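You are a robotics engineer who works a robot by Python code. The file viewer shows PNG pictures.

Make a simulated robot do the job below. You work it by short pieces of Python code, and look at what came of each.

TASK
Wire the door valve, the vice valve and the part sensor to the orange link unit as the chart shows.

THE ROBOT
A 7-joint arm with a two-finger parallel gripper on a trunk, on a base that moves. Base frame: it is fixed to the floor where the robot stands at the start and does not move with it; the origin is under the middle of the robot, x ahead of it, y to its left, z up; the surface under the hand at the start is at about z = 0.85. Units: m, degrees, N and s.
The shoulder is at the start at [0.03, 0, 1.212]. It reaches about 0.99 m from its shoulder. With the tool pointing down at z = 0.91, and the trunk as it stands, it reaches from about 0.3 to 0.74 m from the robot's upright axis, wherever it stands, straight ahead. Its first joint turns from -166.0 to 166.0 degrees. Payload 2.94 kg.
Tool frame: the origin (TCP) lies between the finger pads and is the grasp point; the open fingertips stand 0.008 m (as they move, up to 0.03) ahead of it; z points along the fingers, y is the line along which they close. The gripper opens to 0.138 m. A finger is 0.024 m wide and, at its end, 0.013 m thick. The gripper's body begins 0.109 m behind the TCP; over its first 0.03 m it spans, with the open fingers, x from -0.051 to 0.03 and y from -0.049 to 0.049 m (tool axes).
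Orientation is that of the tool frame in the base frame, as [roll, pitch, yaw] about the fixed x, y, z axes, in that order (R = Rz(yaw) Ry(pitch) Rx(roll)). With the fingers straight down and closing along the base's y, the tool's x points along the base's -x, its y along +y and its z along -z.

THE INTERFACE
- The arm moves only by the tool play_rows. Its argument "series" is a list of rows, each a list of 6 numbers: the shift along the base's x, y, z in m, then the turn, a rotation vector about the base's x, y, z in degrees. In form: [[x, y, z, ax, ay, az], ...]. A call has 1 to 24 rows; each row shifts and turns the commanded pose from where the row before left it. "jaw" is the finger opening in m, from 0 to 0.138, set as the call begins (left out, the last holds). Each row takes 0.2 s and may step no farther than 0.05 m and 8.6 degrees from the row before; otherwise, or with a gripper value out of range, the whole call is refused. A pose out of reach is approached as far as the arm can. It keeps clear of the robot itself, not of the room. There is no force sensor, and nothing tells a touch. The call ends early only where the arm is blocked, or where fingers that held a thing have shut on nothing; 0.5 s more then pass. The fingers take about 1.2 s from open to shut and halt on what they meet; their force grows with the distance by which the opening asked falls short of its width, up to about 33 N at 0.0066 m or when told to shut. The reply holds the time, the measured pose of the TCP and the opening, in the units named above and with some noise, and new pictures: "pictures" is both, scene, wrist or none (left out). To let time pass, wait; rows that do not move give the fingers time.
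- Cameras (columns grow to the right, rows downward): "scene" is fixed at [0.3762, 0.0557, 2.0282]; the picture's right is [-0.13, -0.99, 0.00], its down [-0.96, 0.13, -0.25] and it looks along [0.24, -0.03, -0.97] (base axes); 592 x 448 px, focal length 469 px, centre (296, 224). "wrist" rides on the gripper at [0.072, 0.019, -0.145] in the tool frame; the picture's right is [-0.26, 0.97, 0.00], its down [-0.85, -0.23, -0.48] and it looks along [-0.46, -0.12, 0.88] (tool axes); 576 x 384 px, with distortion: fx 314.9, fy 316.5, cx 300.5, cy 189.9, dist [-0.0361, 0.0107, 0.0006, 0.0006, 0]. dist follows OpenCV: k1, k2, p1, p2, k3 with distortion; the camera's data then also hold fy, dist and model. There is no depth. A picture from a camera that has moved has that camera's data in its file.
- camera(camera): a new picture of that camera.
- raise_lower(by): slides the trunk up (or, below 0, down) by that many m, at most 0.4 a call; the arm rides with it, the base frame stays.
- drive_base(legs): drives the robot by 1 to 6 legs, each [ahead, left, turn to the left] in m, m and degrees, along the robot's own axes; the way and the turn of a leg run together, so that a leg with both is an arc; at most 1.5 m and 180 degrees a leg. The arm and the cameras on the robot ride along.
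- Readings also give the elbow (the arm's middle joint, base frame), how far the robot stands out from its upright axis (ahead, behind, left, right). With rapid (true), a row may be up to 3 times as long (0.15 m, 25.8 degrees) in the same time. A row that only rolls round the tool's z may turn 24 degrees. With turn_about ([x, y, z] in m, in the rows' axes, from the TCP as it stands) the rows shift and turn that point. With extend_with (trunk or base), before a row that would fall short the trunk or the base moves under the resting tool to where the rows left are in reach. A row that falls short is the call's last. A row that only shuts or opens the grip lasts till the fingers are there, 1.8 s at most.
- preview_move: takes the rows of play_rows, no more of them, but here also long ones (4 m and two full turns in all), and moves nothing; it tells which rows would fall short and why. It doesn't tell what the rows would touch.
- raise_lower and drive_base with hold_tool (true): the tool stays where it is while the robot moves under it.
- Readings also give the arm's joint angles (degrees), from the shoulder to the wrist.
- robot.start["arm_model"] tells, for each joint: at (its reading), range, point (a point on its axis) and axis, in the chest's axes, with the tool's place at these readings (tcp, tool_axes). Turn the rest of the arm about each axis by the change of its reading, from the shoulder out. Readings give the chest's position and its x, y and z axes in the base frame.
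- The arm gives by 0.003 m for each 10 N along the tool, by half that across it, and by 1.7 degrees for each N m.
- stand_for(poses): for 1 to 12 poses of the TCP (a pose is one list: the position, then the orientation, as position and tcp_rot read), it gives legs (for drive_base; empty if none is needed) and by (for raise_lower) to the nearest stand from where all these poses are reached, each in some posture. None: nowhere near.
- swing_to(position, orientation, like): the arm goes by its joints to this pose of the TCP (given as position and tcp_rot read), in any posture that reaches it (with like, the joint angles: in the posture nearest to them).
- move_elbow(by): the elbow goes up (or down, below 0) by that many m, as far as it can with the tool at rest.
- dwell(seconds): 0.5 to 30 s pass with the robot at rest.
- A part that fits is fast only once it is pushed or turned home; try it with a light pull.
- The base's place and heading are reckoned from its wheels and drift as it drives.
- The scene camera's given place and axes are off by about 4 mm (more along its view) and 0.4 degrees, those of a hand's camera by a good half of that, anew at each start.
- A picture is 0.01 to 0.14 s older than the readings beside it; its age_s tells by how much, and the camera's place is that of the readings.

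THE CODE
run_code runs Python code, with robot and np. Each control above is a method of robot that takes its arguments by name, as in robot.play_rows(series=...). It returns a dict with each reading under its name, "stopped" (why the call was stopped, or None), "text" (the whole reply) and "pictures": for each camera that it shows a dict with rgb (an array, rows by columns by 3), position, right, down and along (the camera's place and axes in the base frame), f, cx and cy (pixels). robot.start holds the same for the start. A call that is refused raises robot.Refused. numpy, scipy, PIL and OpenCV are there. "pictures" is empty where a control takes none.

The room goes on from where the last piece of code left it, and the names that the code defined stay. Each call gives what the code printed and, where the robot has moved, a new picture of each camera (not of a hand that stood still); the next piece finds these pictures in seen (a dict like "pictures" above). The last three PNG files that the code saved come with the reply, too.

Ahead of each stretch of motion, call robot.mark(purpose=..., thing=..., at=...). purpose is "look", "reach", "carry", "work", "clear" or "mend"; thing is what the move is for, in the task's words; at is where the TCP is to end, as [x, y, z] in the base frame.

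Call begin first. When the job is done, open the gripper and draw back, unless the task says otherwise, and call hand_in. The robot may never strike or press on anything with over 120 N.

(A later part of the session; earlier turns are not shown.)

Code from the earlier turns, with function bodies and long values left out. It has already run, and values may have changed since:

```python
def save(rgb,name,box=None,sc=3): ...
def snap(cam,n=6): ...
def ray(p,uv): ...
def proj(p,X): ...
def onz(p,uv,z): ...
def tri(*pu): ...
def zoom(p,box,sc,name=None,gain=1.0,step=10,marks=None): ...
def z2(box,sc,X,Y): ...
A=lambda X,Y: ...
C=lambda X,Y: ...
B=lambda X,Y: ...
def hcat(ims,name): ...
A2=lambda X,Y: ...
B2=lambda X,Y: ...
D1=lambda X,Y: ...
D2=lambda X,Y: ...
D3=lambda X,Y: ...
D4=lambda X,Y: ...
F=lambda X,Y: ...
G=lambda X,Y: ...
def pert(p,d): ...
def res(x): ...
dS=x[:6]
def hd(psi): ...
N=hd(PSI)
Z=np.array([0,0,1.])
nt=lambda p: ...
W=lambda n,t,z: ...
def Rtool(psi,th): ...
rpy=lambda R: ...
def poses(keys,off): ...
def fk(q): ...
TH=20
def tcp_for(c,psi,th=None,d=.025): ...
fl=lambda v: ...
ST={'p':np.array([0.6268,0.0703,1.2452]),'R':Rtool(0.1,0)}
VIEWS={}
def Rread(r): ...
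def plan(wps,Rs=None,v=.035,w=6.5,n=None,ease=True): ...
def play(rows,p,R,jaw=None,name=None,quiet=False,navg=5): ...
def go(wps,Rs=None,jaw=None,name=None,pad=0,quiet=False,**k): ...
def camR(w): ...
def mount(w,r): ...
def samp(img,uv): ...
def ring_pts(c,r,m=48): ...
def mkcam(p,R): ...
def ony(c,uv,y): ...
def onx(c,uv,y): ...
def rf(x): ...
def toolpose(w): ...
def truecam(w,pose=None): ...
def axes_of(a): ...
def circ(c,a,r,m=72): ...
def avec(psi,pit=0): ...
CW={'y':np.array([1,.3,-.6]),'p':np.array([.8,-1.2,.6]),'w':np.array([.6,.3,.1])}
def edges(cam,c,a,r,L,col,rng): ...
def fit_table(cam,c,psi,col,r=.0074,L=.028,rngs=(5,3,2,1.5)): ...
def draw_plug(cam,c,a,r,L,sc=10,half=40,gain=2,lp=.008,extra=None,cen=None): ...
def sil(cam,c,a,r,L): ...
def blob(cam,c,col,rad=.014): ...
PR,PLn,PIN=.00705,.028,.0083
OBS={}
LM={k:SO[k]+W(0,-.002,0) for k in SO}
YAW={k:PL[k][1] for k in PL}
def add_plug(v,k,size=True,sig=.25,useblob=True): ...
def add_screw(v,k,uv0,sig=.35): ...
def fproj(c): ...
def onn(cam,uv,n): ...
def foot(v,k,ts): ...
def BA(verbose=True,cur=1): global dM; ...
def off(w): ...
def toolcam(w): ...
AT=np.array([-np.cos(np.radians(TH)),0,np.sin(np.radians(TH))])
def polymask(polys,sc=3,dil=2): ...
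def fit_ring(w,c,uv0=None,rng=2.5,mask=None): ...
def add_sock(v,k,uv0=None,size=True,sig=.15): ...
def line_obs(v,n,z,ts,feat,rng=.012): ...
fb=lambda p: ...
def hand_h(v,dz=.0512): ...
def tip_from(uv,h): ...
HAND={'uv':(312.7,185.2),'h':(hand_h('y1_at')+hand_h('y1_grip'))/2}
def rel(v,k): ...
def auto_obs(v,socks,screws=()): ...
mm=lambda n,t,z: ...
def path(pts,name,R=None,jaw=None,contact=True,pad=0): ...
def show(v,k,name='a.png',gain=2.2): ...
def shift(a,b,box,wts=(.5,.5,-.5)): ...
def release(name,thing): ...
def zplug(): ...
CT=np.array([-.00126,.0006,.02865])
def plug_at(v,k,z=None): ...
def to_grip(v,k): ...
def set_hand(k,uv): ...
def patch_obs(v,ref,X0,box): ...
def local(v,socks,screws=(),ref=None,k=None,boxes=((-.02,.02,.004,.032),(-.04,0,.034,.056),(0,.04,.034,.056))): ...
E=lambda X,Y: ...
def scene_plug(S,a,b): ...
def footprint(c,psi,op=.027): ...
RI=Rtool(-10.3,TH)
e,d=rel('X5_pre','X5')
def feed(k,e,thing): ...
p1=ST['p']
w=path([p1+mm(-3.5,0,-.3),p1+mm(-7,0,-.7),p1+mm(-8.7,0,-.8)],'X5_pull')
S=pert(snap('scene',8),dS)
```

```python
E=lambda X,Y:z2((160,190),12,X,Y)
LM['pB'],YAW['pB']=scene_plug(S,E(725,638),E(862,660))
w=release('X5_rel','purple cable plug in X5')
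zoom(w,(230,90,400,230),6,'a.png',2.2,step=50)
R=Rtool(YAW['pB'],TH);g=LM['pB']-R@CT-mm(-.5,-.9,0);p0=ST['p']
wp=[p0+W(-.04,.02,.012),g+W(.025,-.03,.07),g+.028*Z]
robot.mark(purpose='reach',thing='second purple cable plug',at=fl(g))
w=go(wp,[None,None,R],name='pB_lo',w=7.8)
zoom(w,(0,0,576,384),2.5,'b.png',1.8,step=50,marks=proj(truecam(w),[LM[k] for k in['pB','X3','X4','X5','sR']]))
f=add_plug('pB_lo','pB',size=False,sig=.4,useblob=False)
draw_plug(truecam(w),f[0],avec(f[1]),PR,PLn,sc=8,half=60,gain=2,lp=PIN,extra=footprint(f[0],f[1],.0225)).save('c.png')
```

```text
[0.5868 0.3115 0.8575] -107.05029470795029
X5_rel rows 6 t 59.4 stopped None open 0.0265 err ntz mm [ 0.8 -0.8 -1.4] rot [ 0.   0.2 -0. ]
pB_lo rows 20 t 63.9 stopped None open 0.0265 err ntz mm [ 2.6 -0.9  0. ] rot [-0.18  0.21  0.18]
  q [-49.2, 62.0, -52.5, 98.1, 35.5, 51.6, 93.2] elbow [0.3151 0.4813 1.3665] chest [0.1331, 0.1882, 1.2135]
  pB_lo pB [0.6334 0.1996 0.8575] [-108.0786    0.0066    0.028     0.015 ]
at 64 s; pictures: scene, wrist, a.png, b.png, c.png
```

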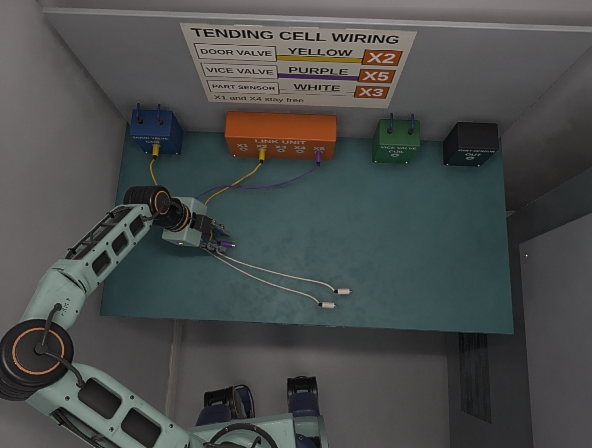

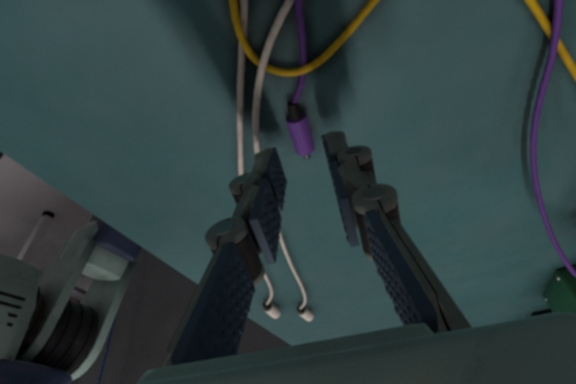

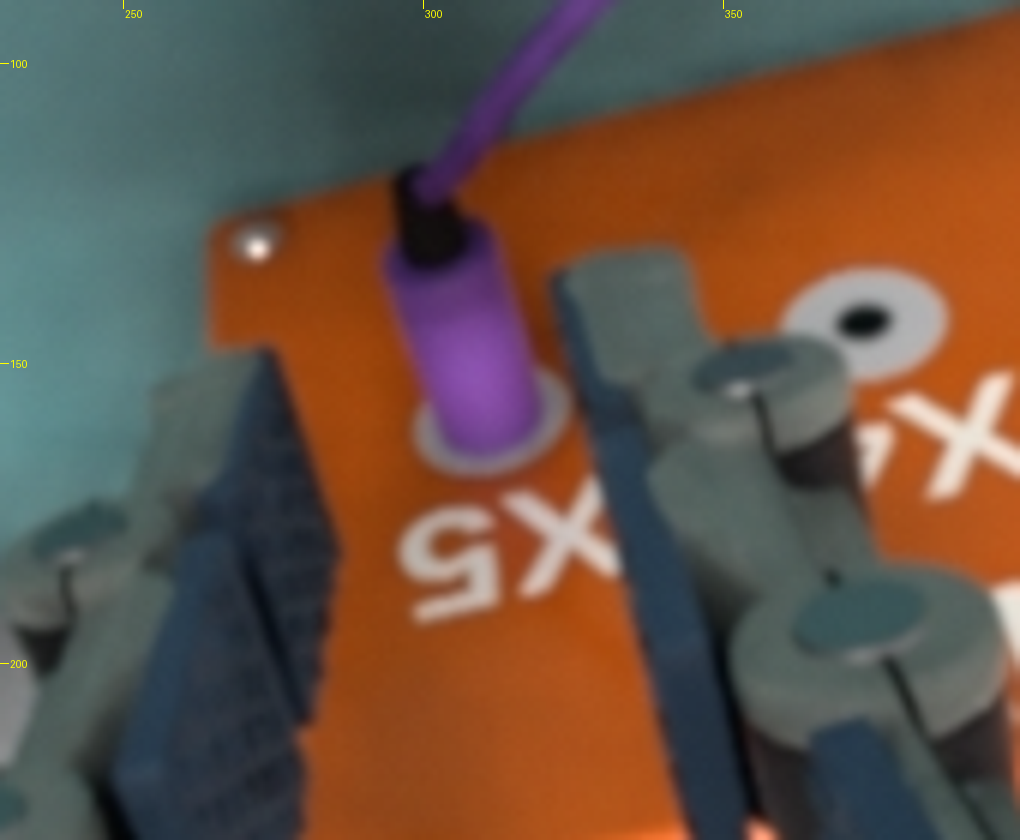

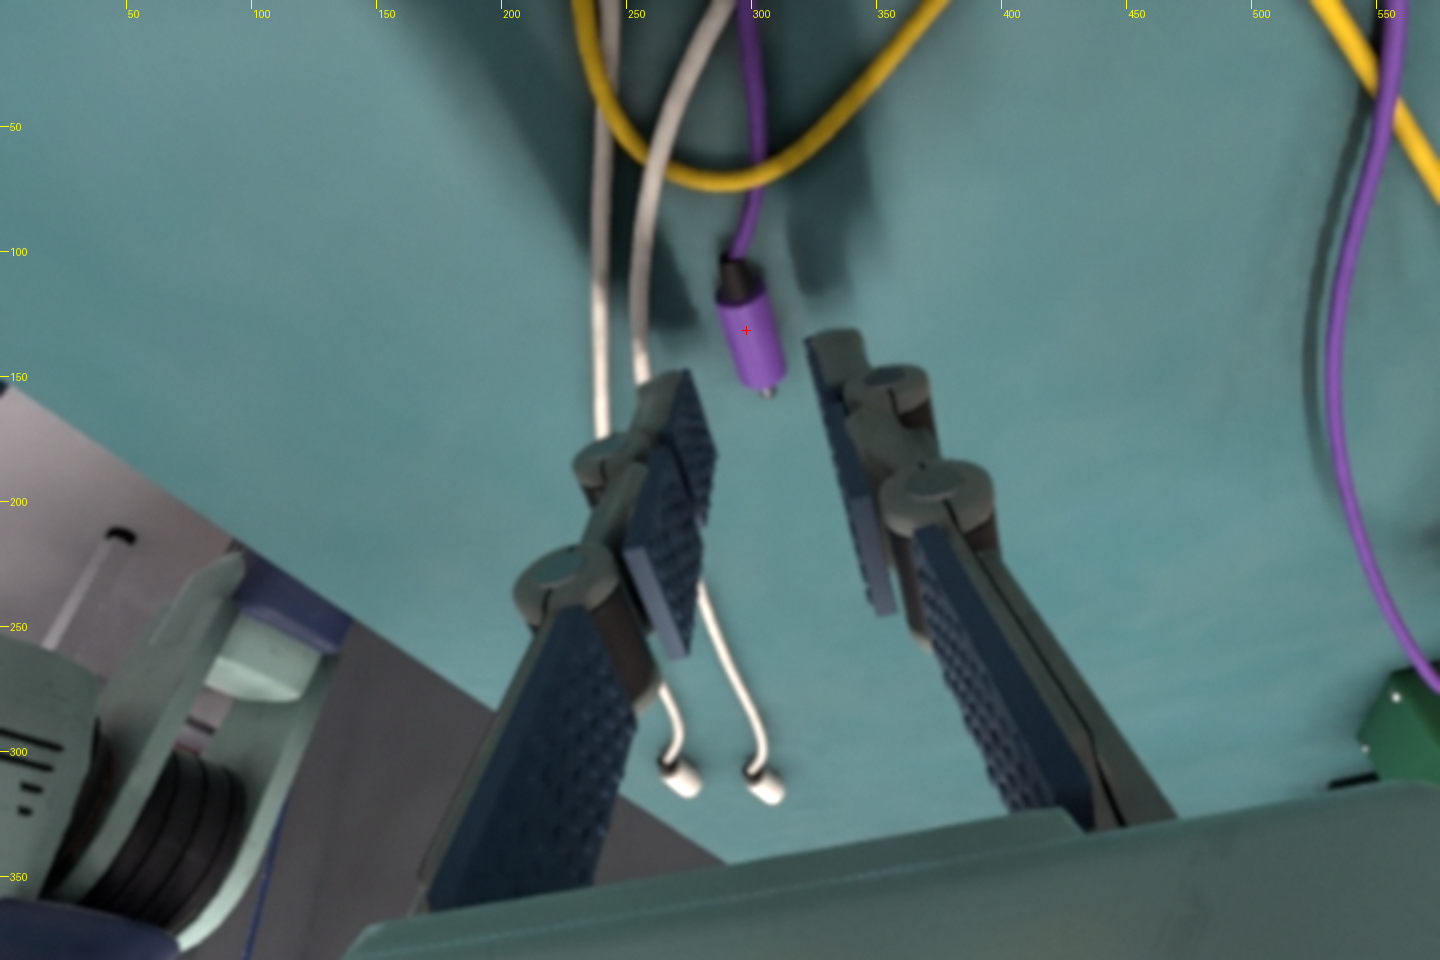

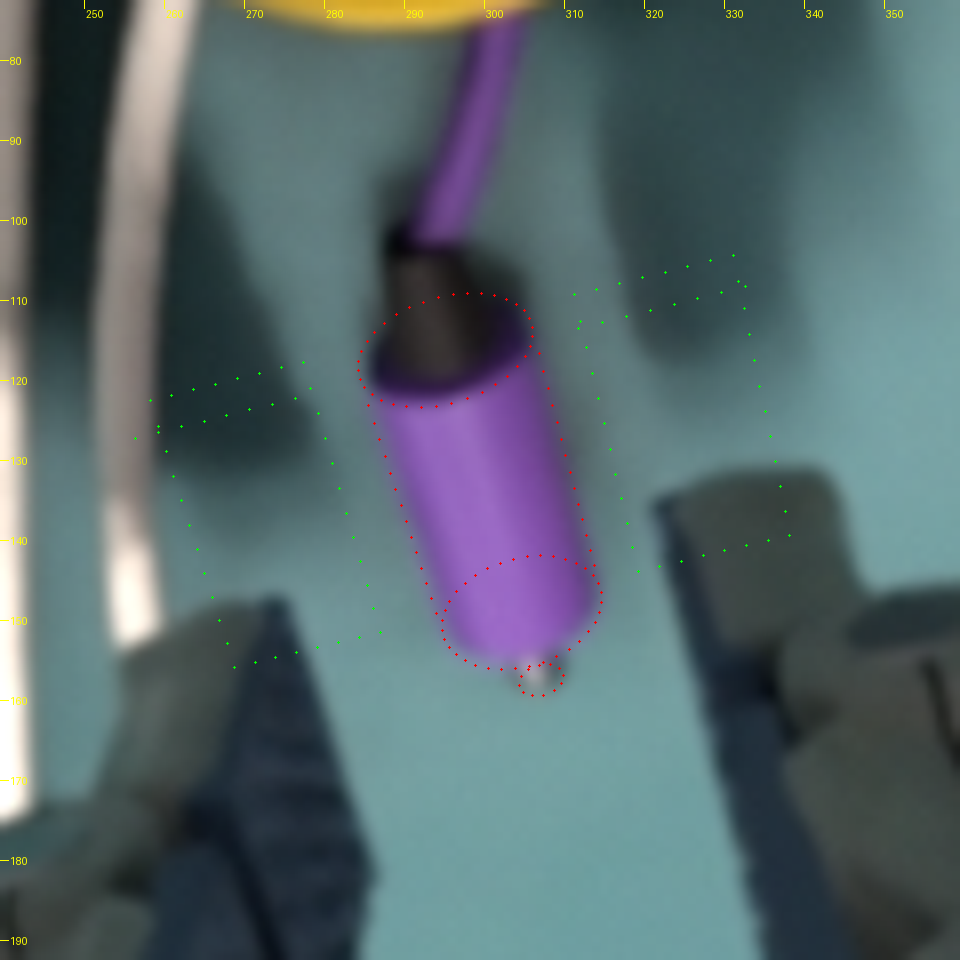

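```python
add_screw('pB_lo','sv1',(1397/2.5-.5,695/2.5-.5),sig=.7)
BA(['pB','vice']);d=to_grip('pB_lo','pB')
R=Rtool(-108.1,TH)
go([ST['p']+d+(ST['R']-R)@CT-.0008*hd(-108)+.0003*hd(-18)],R,jaw=.0205,name='pB_at',v=.012,quiet=True)
w=path([ST['p']],'pB_grip',jaw=0.)
hcat([draw_plug(toolcam(VIEWS[v]),CT,AT,PR,PLn,gain=2.5,lp=PIN) for v in['pB_at','pB_grip']],'a.png')
```

```text
BA cost 152.9 dof 399 mount [-0.77 -1.28  1.85] [ 0.02 -0.11 -0.  ] tip 0.0297 sizes [10.21  7.05  7.05  7.05]
 zsock,zplug,zscrew [0.9097 0.8574 0.8621] sd [0.0004 0.0008 0.0005] yaw -10.2 n 0.8261 cmd off [ 0.44  0.23 -0.12] [-0.1   0.11  0.01]
  outlier ('v1', 'sL') [-0.18  0.93] 
   pB [0.5876 0.3108 0.8574] [0.0005 0.0008 0.0008]
   vice [ 0.8263 -0.1067  0.9097] [0.0004 0.0005 0.0004]
to grip mm [ -0.6  -0.9 -28.1] [array([ 0.001 , -0.0006,  0.    ]), array([-0.1467,  0.1332,  0.1542])]
pB_at rows 4 t 64.9 stopped None open 0.0207 err ntz mm [ 1.6 -1.3 -0.1] rot [-0.28  0.13  0.27]
pB_grip rows 1 t 65.7 stopped None open 0.0138 err ntz mm [ 1.7 -1.4  0.2] rot [0.12 0.17 0.23]
at 66 s; pictures: scene, wrist, a.png
```

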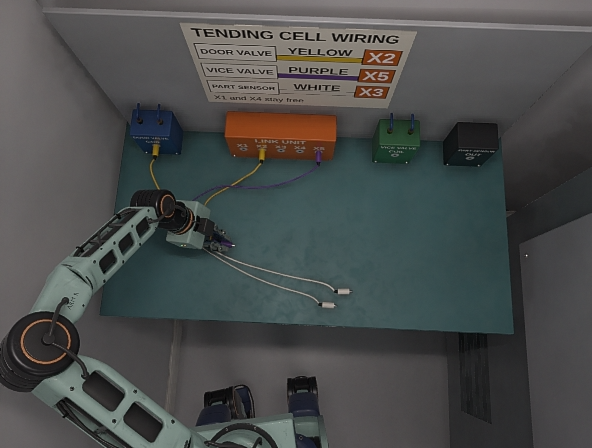

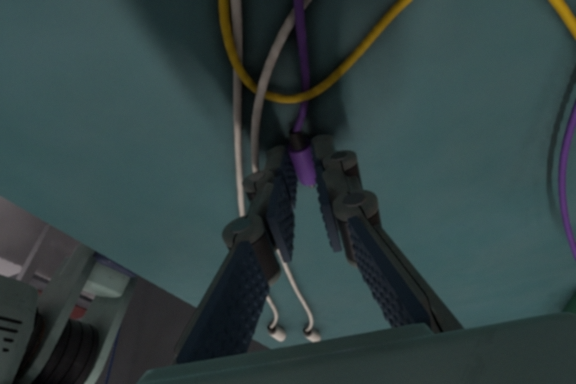

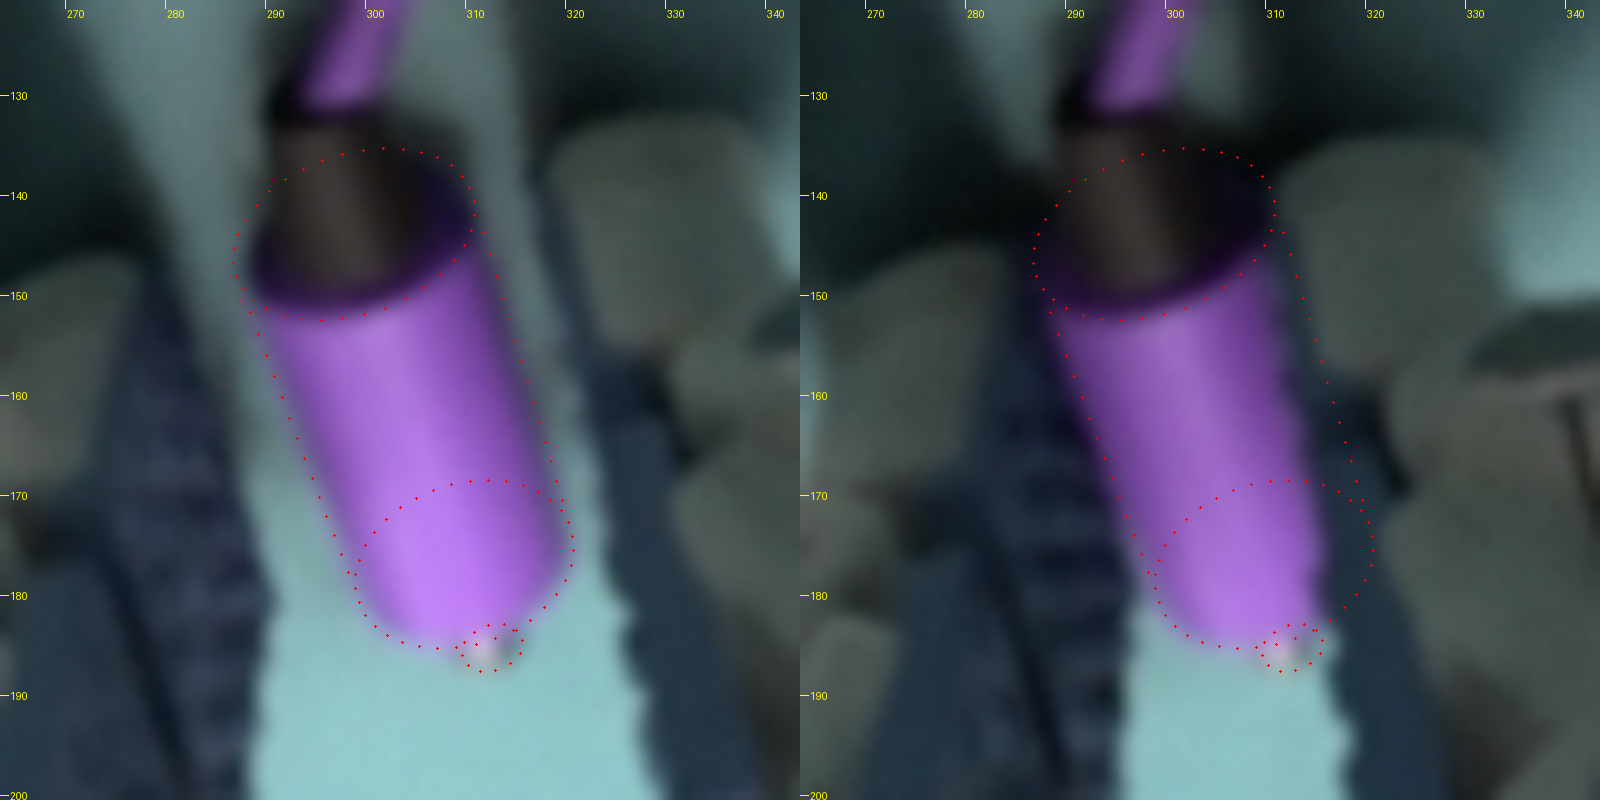

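```python
add_plug('pB_at','pB',size=False,sig=.4,useblob=False);OBS['pB_grip','pB']=(OBS['pB_at','pB'][0]+[-.3,0],.5,None,None)
BA(['pB','vice']);tip=set_hand('pB',(312.6,185.3))
robot.mark(purpose='carry',thing='second purple cable plug to vice valve',at=fl(LM['vice']+PIN*N-RI@tip))
R=Rtool(-40,TH);p0=ST['p'];tg=W(.70,-.02,.905)-R@CT
w=go([p0+W(.002,-.025,.024),(p0+tg)/2+W(-.012,0,.012),tg],[None,None,R],name='pB_mid',v=.028,w=7.5)
S=pert(snap('scene',6),dS)
zoom(S,(120,110,430,330),5,'a.png',1.8,step=50)
draw_plug(toolcam(w),CT,AT,PR,PLn,gain=2.5,lp=PIN).save('b.png')
```

```text
pB_at pB [0.633  0.2004 0.8574] [-108.1665    0.0065    0.028     0.0181]
BA cost 165.5 dof 421 mount [-0.77 -1.27  1.87] [ 0.02 -0.11  0.  ] tip 0.0297 sizes [10.21  7.05  7.05  7.05]
 zsock,zplug,zscrew [0.9097 0.8574 0.862 ] sd [0.0004 0.0008 0.0005] yaw -10.2 n 0.8261 cmd off [ 0.43  0.15 -0.13] [-0.11  0.11  0.03]
  outlier ('v1', 'sL') [-0.18  0.93] 
   pB [0.5876 0.3107 0.8574] [0.0004 0.0007 0.0008]
   vice [ 0.8264 -0.1067  0.9097] [0.0004 0.0005 0.0004]
h [-0.0262 -0.0267] centre [-0.0012  0.0005  0.0286] pitch at grip -0.16
pB_mid rows 22 t 70.5 stopped None open 0.0138 err ntz mm [ 1.6 -0.5 -0.2] rot [-0.16  0.09  0.03]
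  q [20.8, 45.6, -13.7, 97.6, 18.0, 18.8, -4.8] elbow [0.4021 0.1566 1.442 ] chest [0.1331, 0.1881, 1.2131]
at 70 s; pictures: scene, wrist, a.png, b.png
```

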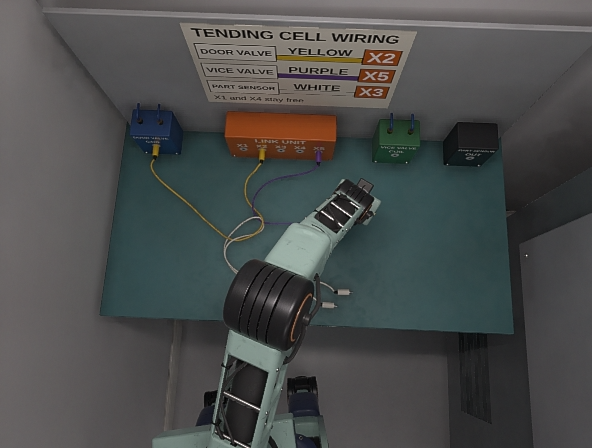

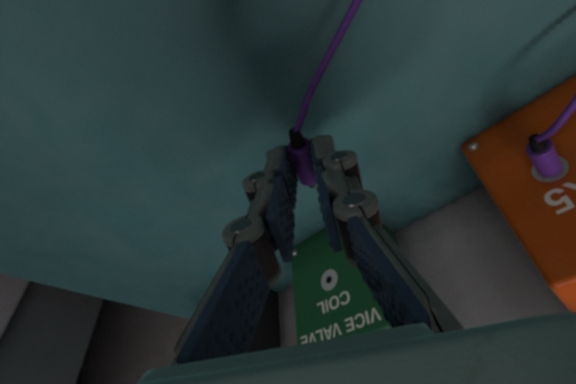

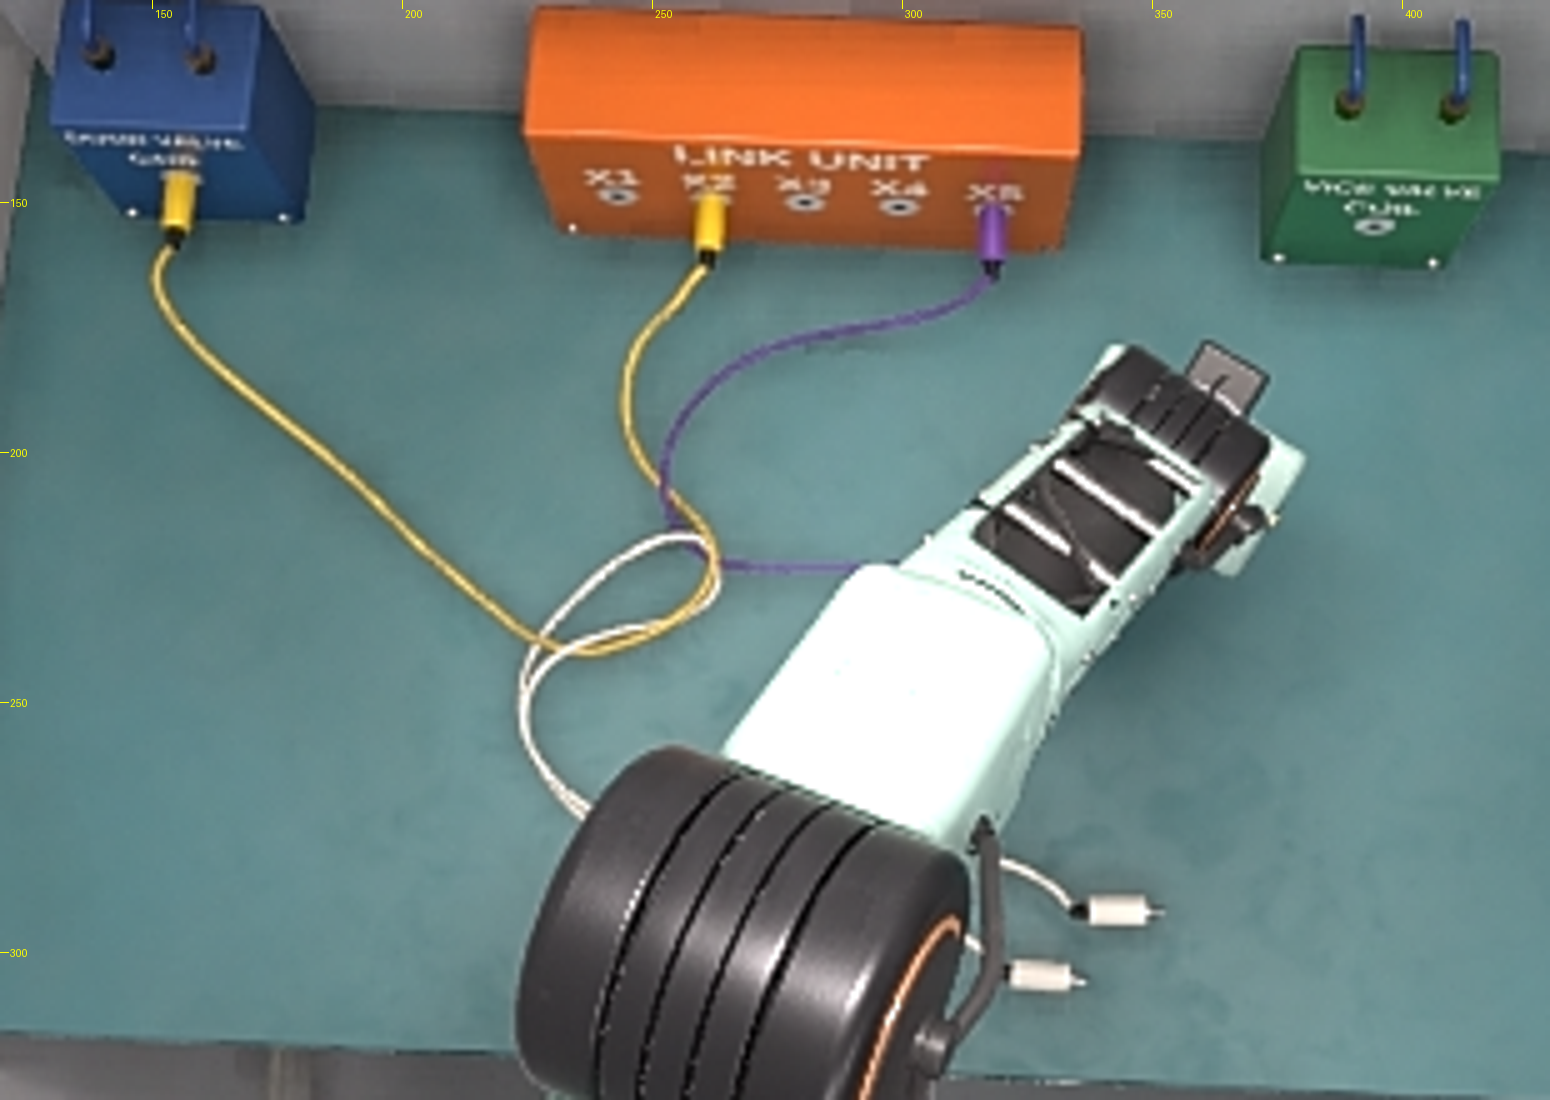

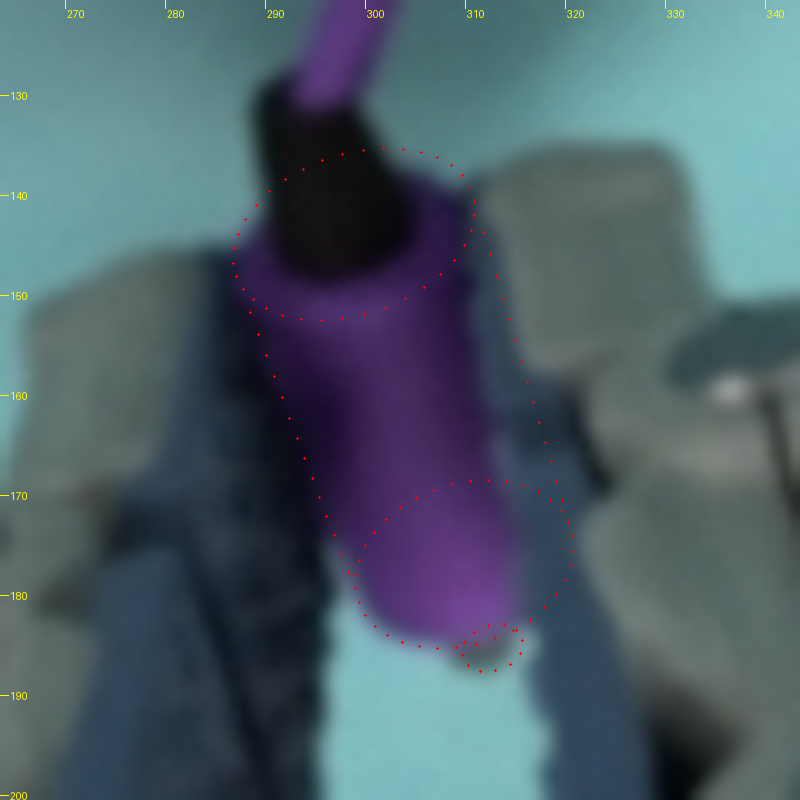

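```python
auto_obs('pB_mid',['vice'],['sR']);HAND['uv']=(312.2,185.3);tip=tip_from(HAND['uv'],HAND['h'])[0]
RI=Rtool(-10.25,TH+.3)
tg=LM['vice']+mm(-35,5,4)-RI@tip-mm(.5,0,0)
w=go([tg],RI,name='vice_far',v=.025)
S=pert(snap('scene',6),dS)
zoom(S,(120,110,430,330),5,'a.png',1.8,step=50)
zoom(w,(0,0,576,384),2.5,'b.png',1.8,step=50,marks=proj(truecam(w),[LM[k] for k in['sR','vice','sv1','sv2','sens','ss1']]))
```

```text
pB_mid vice [328.5 279.3] 1.0078 0.097 (64, 64, np.float64(0.884)) pred [328.85 279.55]
vice_far rows 8 t 72.4 stopped None open 0.0138 err ntz mm [-0.5  0.6 -1.3] rot [-0.    0.1  -0.05]
  q [43.6, 57.7, 4.8, 69.0, 10.6, 36.4, -38.9] elbow [0.395  0.0416 1.3747] chest [0.1332, 0.188, 1.2131]
at 72 s; pictures: scene, wrist, a.png, b.png
```

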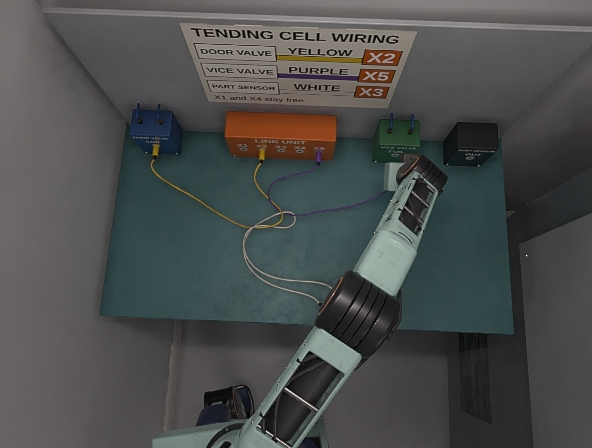

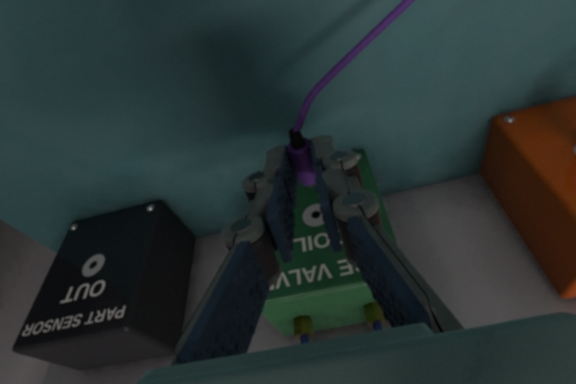

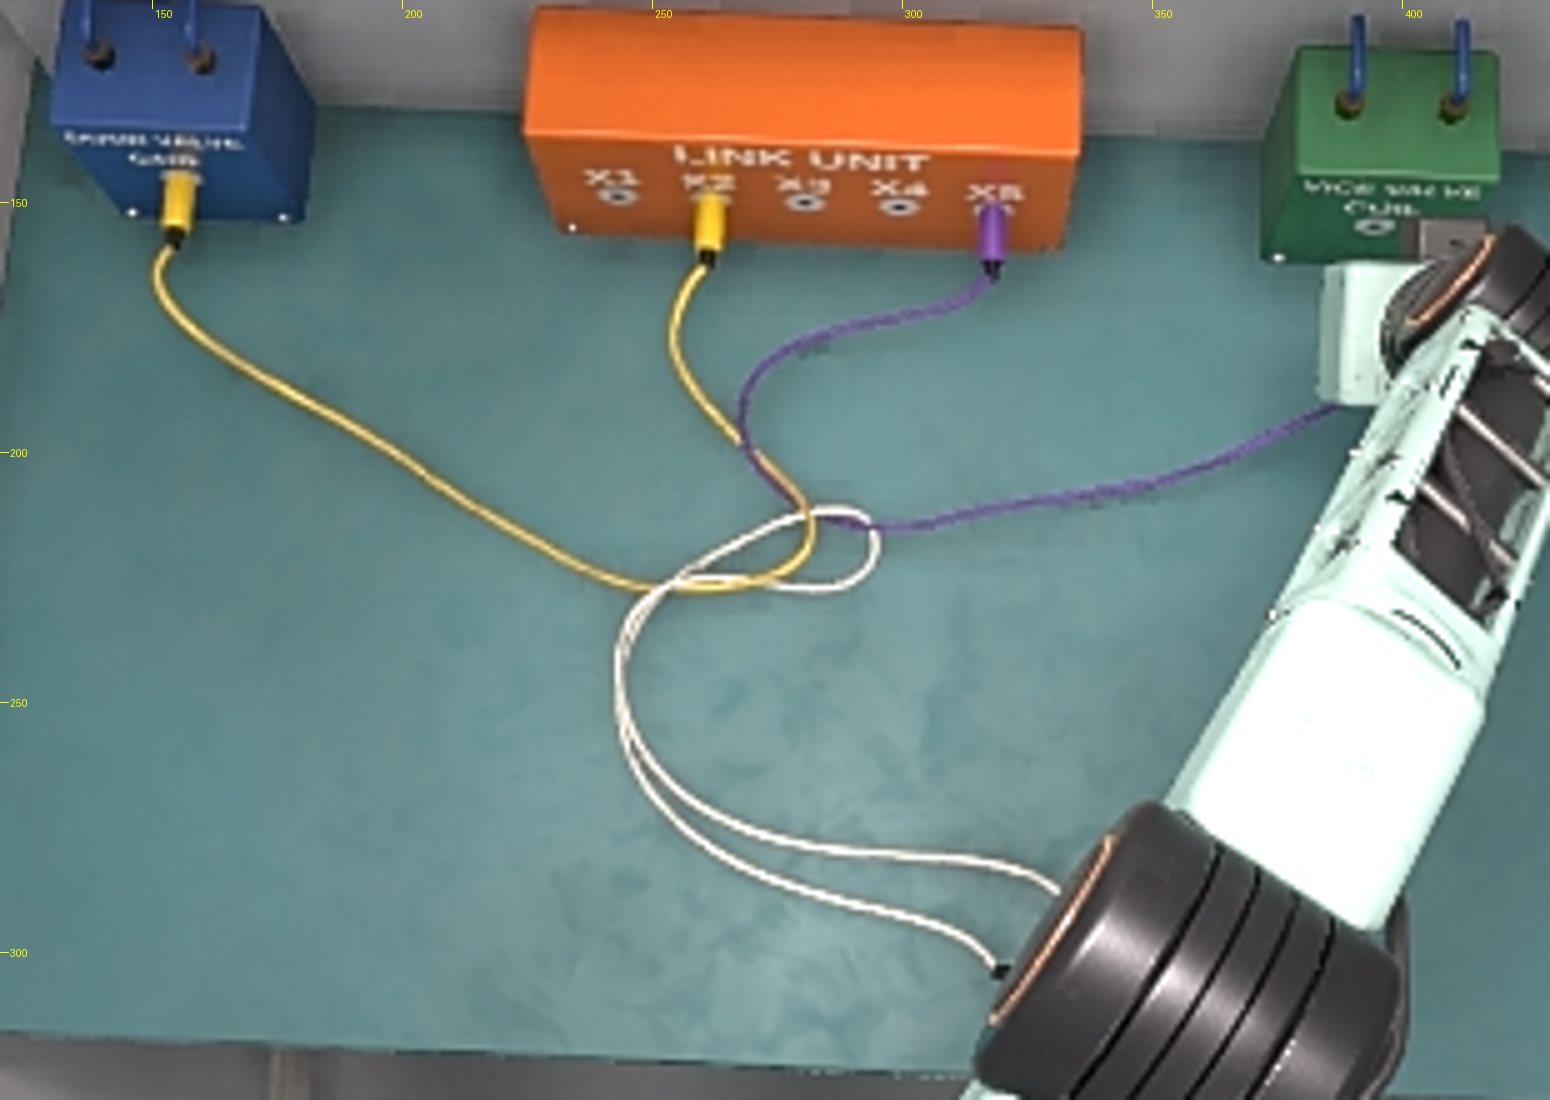

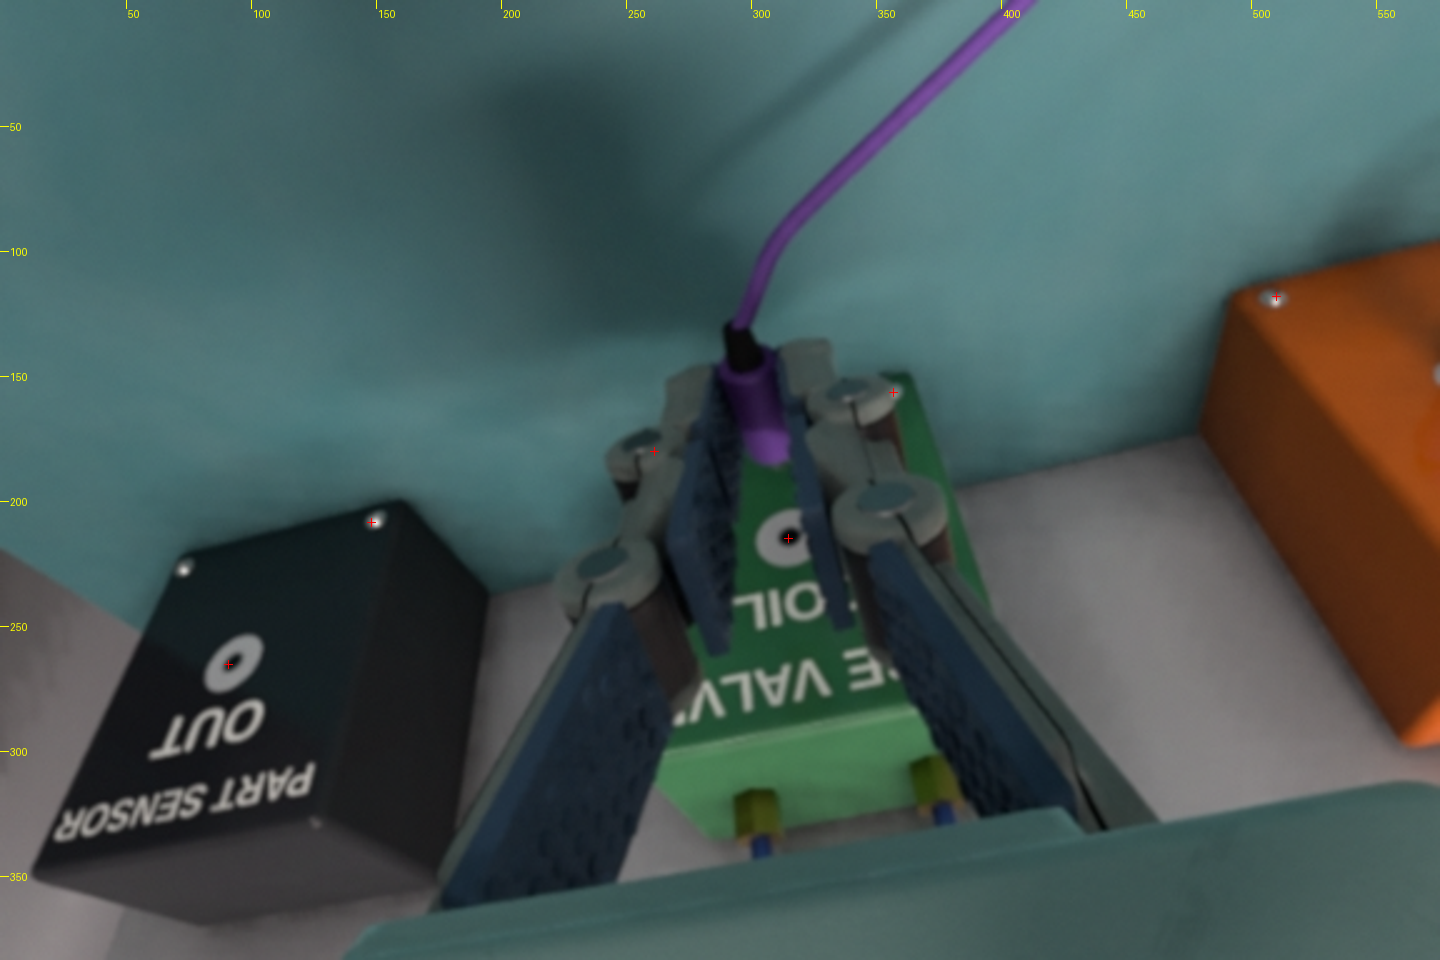

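```python
auto_obs('vice_far',['vice','sens'],['sR','ss1']);OBS['vice_far','vice']=(OBS['vice_far','vice'][0],.15,None,None)
add_screw('vice_far','ss2',(184/2.5-.5,567/2.5-.5),sig=.5);add_screw('v1','ss2',G(166,636))
BA(['vice','sens']);tip=set_hand('pB',HAND['uv']);e,d=rel('vice_far','vice')
w=go([ST['p']-e+mm(-4.0,.2,1.5)],name='vice_pre',v=.015,quiet=True)
local('vice_pre',['sens'],['ss1','sR','sv1'],ref='vice_far',k='vice');e,d=rel('vice_pre','vice')
hcat([show('vice_pre','vice',None,3),zoom(w,(292,168,324,200),25,None,3,step=5)],'a.png')
```

```text
vice_far vice [315.44 214.24] 1.0017 0.1 (37, 49, np.float64(0.896)) pred [314.87 214.85]
  vice_far sens [ 92.83 264.54] 1.0094 0.102 (64, 64, np.float64(0.919)) pred [ 90.89 265.47]
BA cost 187.1 dof 462 mount [-0.81 -1.29  1.91] [ 0.01 -0.1   0.01] tip 0.0297 sizes [10.22  7.05  7.05  7.05]
 zsock,zplug,zscrew [0.9095 0.8573 0.8619] sd [0.0004 0.0008 0.0004] yaw -10.25 n 0.8259 cmd off [ 0.45  0.12 -0.18] [-0.1   0.11  0.02]
  outlier ('v1', 'sL') [-0.19  0.93] 
   sens [ 0.8261 -0.2961  0.9095] [0.0004 0.0005 0.0004]
   vice [ 0.826  -0.1066  0.9095] [0.0003 0.0003 0.0004]
h [-0.0264 -0.0269] centre [-0.0012  0.0003  0.0288] pitch at grip -0.16
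vice_far tip-socket ntz mm [-34.89   4.97   3.09] yaw -10.23 pitch 0.15 ray [ 0.7352 -0.0842 -0.6726]
vice_pre rows 4 t 73.6 stopped None open 0.0138 err ntz mm [ 1.9 -1.4 -0.2] rot [-0.09  0.1  -0.08]
  cost 6.0 off mm [ 1.32 -0.28 -0.26] deg [-0.07  0.12  0.02] [([307.43, 210.76], 0.99, 611), ([309.76, 247.41], 0.99, 883), ([326.55, 250.74], 1.0, 133)]
vice_pre tip-socket ntz mm [-2.81 -0.21  2.17] yaw -10.23 pitch 0.18 ray [ 0.7355 -0.0845 -0.6722]
at 74 s; pictures: scene, wrist, a.png
```

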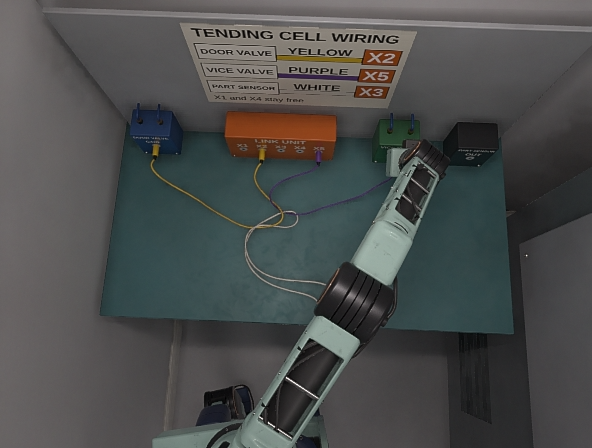

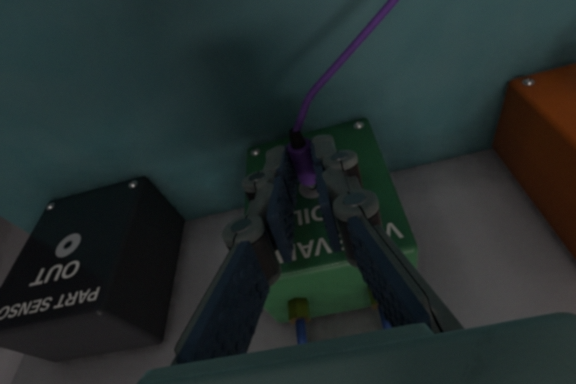

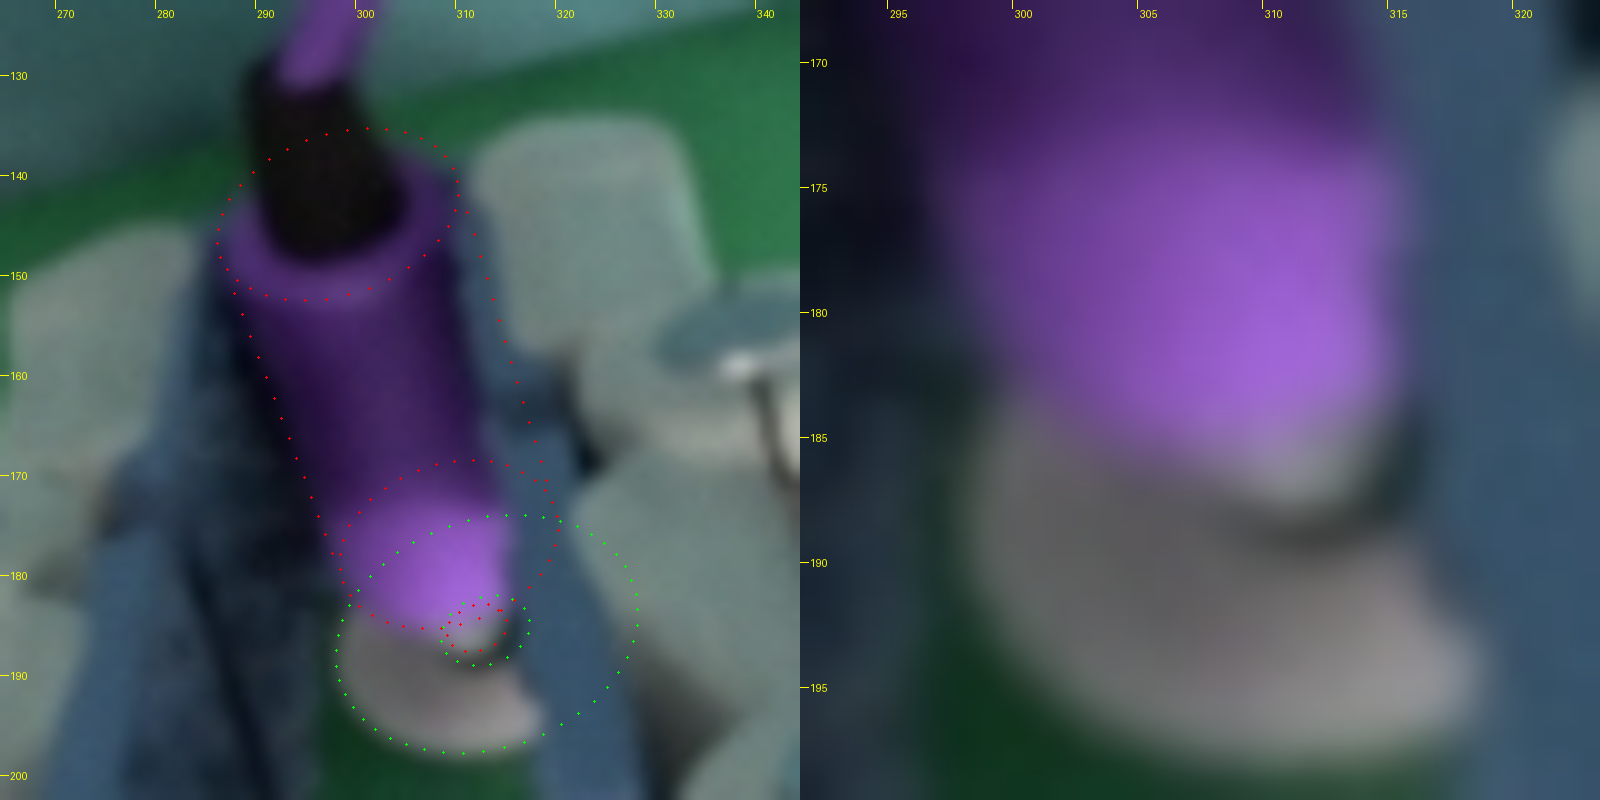

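```python
def feed(k,e,thing):
    base=ST['p']-e;n0=nt(e)[0]*1000
    robot.mark(purpose='work',thing=thing,at=fl(base+PIN*N))
    return path([base+mm(n0*.75,.1,.7),base+mm(n0*.4,0,.1),base+mm(0,0,0),base+mm(2,0,.1),base+mm(4,0,.3),base+mm(6.5,0,.5)],k+'_in1')
w=feed('vice',e,'second purple cable plug into vice valve')
local('vice_in1',['sens'],['ss1','sR','sv1'],ref='vice_far',k='vice');rel('vice_in1','vice');show('vice_in1','vice',gain=3)
print(shift(VIEWS['vice_pre'],w,(288,139,308,151),(.4,-.2,.6)),shift(VIEWS['vice_pre'],w,(298,179,309,189),CW['p']))
```

```text
vice_in1 rows 6 t 75.1 stopped None open 0.0138 err ntz mm [-2.  -0.8 -0.5] rot [0.09 0.8  0.18]
  cost 4.8 off mm [-2.56  0.05 -0.39] deg [0.11 0.75 0.1 ] [([307.22, 208.47], 0.99, 542), ([308.9, 245.38], 0.99, 754), ([323.34, 246.11], 0.99, 172)]
vice_in1 tip-socket ntz mm [ 2.33  0.46 -0.  ] yaw -10.15 pitch -0.45 ray [ 0.7282 -0.0813 -0.6806]
[ 0.024  -0.0112] [0.0386 0.282 ]
at 75 s; pictures: scene, wrist, a.png
```

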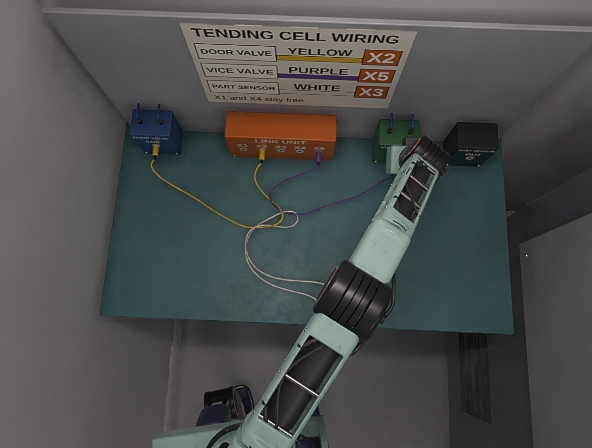

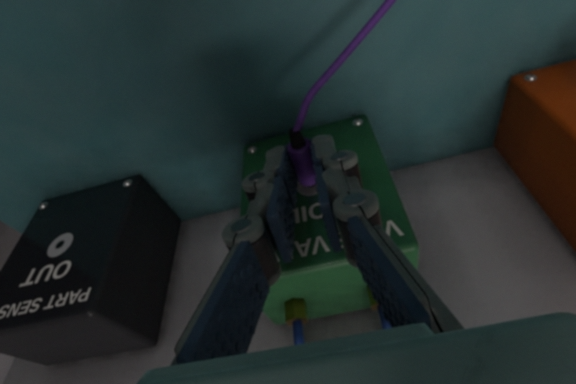

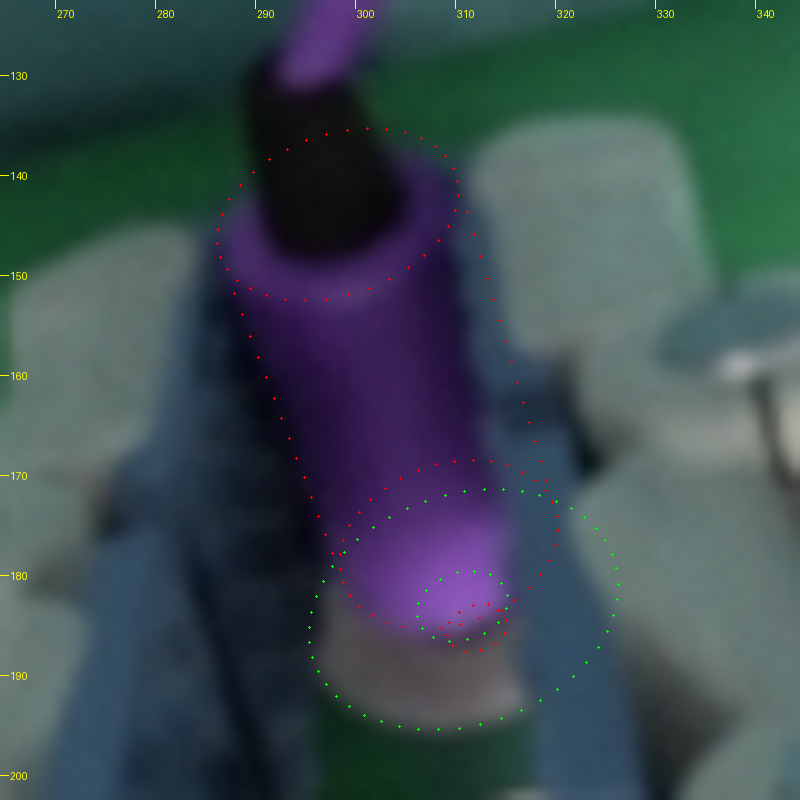

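```python
p1=ST['p']+mm(0,0,.4)
w=path([p1+mm(x,0,0) for x in(1.5,3.6,5.7,7.6,9.2)],'vice_in2')
local('vice_in2',['sens'],['ss1','sR','sv1'],ref='vice_far',k='vice');rel('vice_in2','vice');show('vice_in2','vice',gain=3)
print(shift(VIEWS['vice_pre'],w,(288,139,308,151),(.4,-.2,.6)))
```

```text
vice_in2 rows 5 t 76.2 stopped None open 0.0138 err ntz mm [-6.3  0.  -1.2] rot [-0.    1.    0.05]
  cost 6.0 off mm [-6.04 -0.04 -0.88] deg [0.08 0.98 0.11] [([306.78, 205.05], 0.99, 400), ([308.27, 239.81], 0.99, 647), ([320.8, 240.33], 0.99, 155)]
vice_in2 tip-socket ntz mm [ 7.94  0.36 -0.22] yaw -10.14 pitch -0.68 ray [ 0.7255 -0.0816 -0.6834]
[-0.0214 -0.1013]
at 76 s; pictures: scene, wrist, a.png
```

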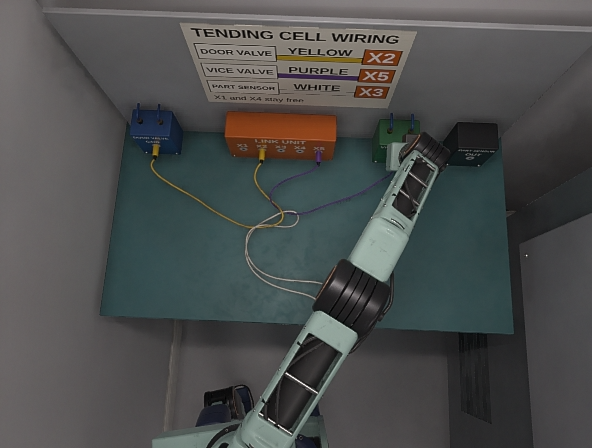

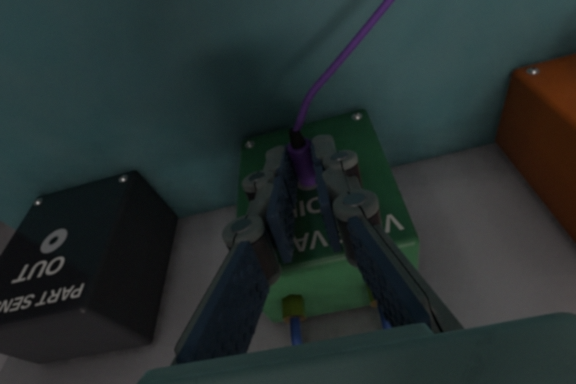

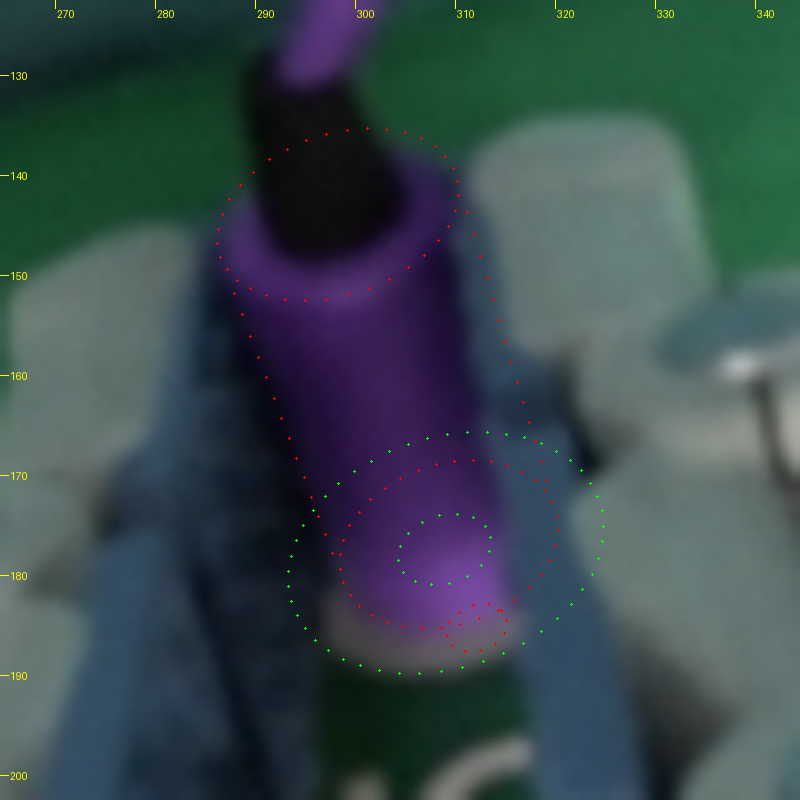

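```python
p1=ST['p']
w=path([p1+mm(-3.3,0,-.2),p1+mm(-6.6,0,-.5),p1+mm(-8.2,0,-.6)],'vice_pull')
local('vice_pull',['sens'],['ss1','sR','sv1'],ref='vice_far',k='vice');rel('vice_pull','vice');show('vice_pull','vice',gain=3)
print(shift(VIEWS['vice_pre'],w,(288,139,308,151),(.4,-.2,.6)))
S=pert(snap('scene',10),dS)
zoom(S,(225,165,345,305),9,'b.png',1.5)
```

```text
vice_pull rows 3 t 77.2 stopped None open 0.0138 err ntz mm [ 1.5  0.2 -1. ] rot [-0.09  0.1   0.02]
  cost 3.7 off mm [ 1.61  0.16 -0.51] deg [-0.11  0.2   0.03] [([306.87, 205.31], 0.98, 410), ([308.18, 240.55], 0.99, 646), ([320.7, 240.54], 0.99, 170)]
vice_pull tip-socket ntz mm [ 7.75  0.43 -0.  ] yaw -10.22 pitch 0.1 ray [ 0.7345 -0.0848 -0.6732]
[-0.0146 -0.111 ]
at 77 s; pictures: scene, wrist, a.png, b.png
```

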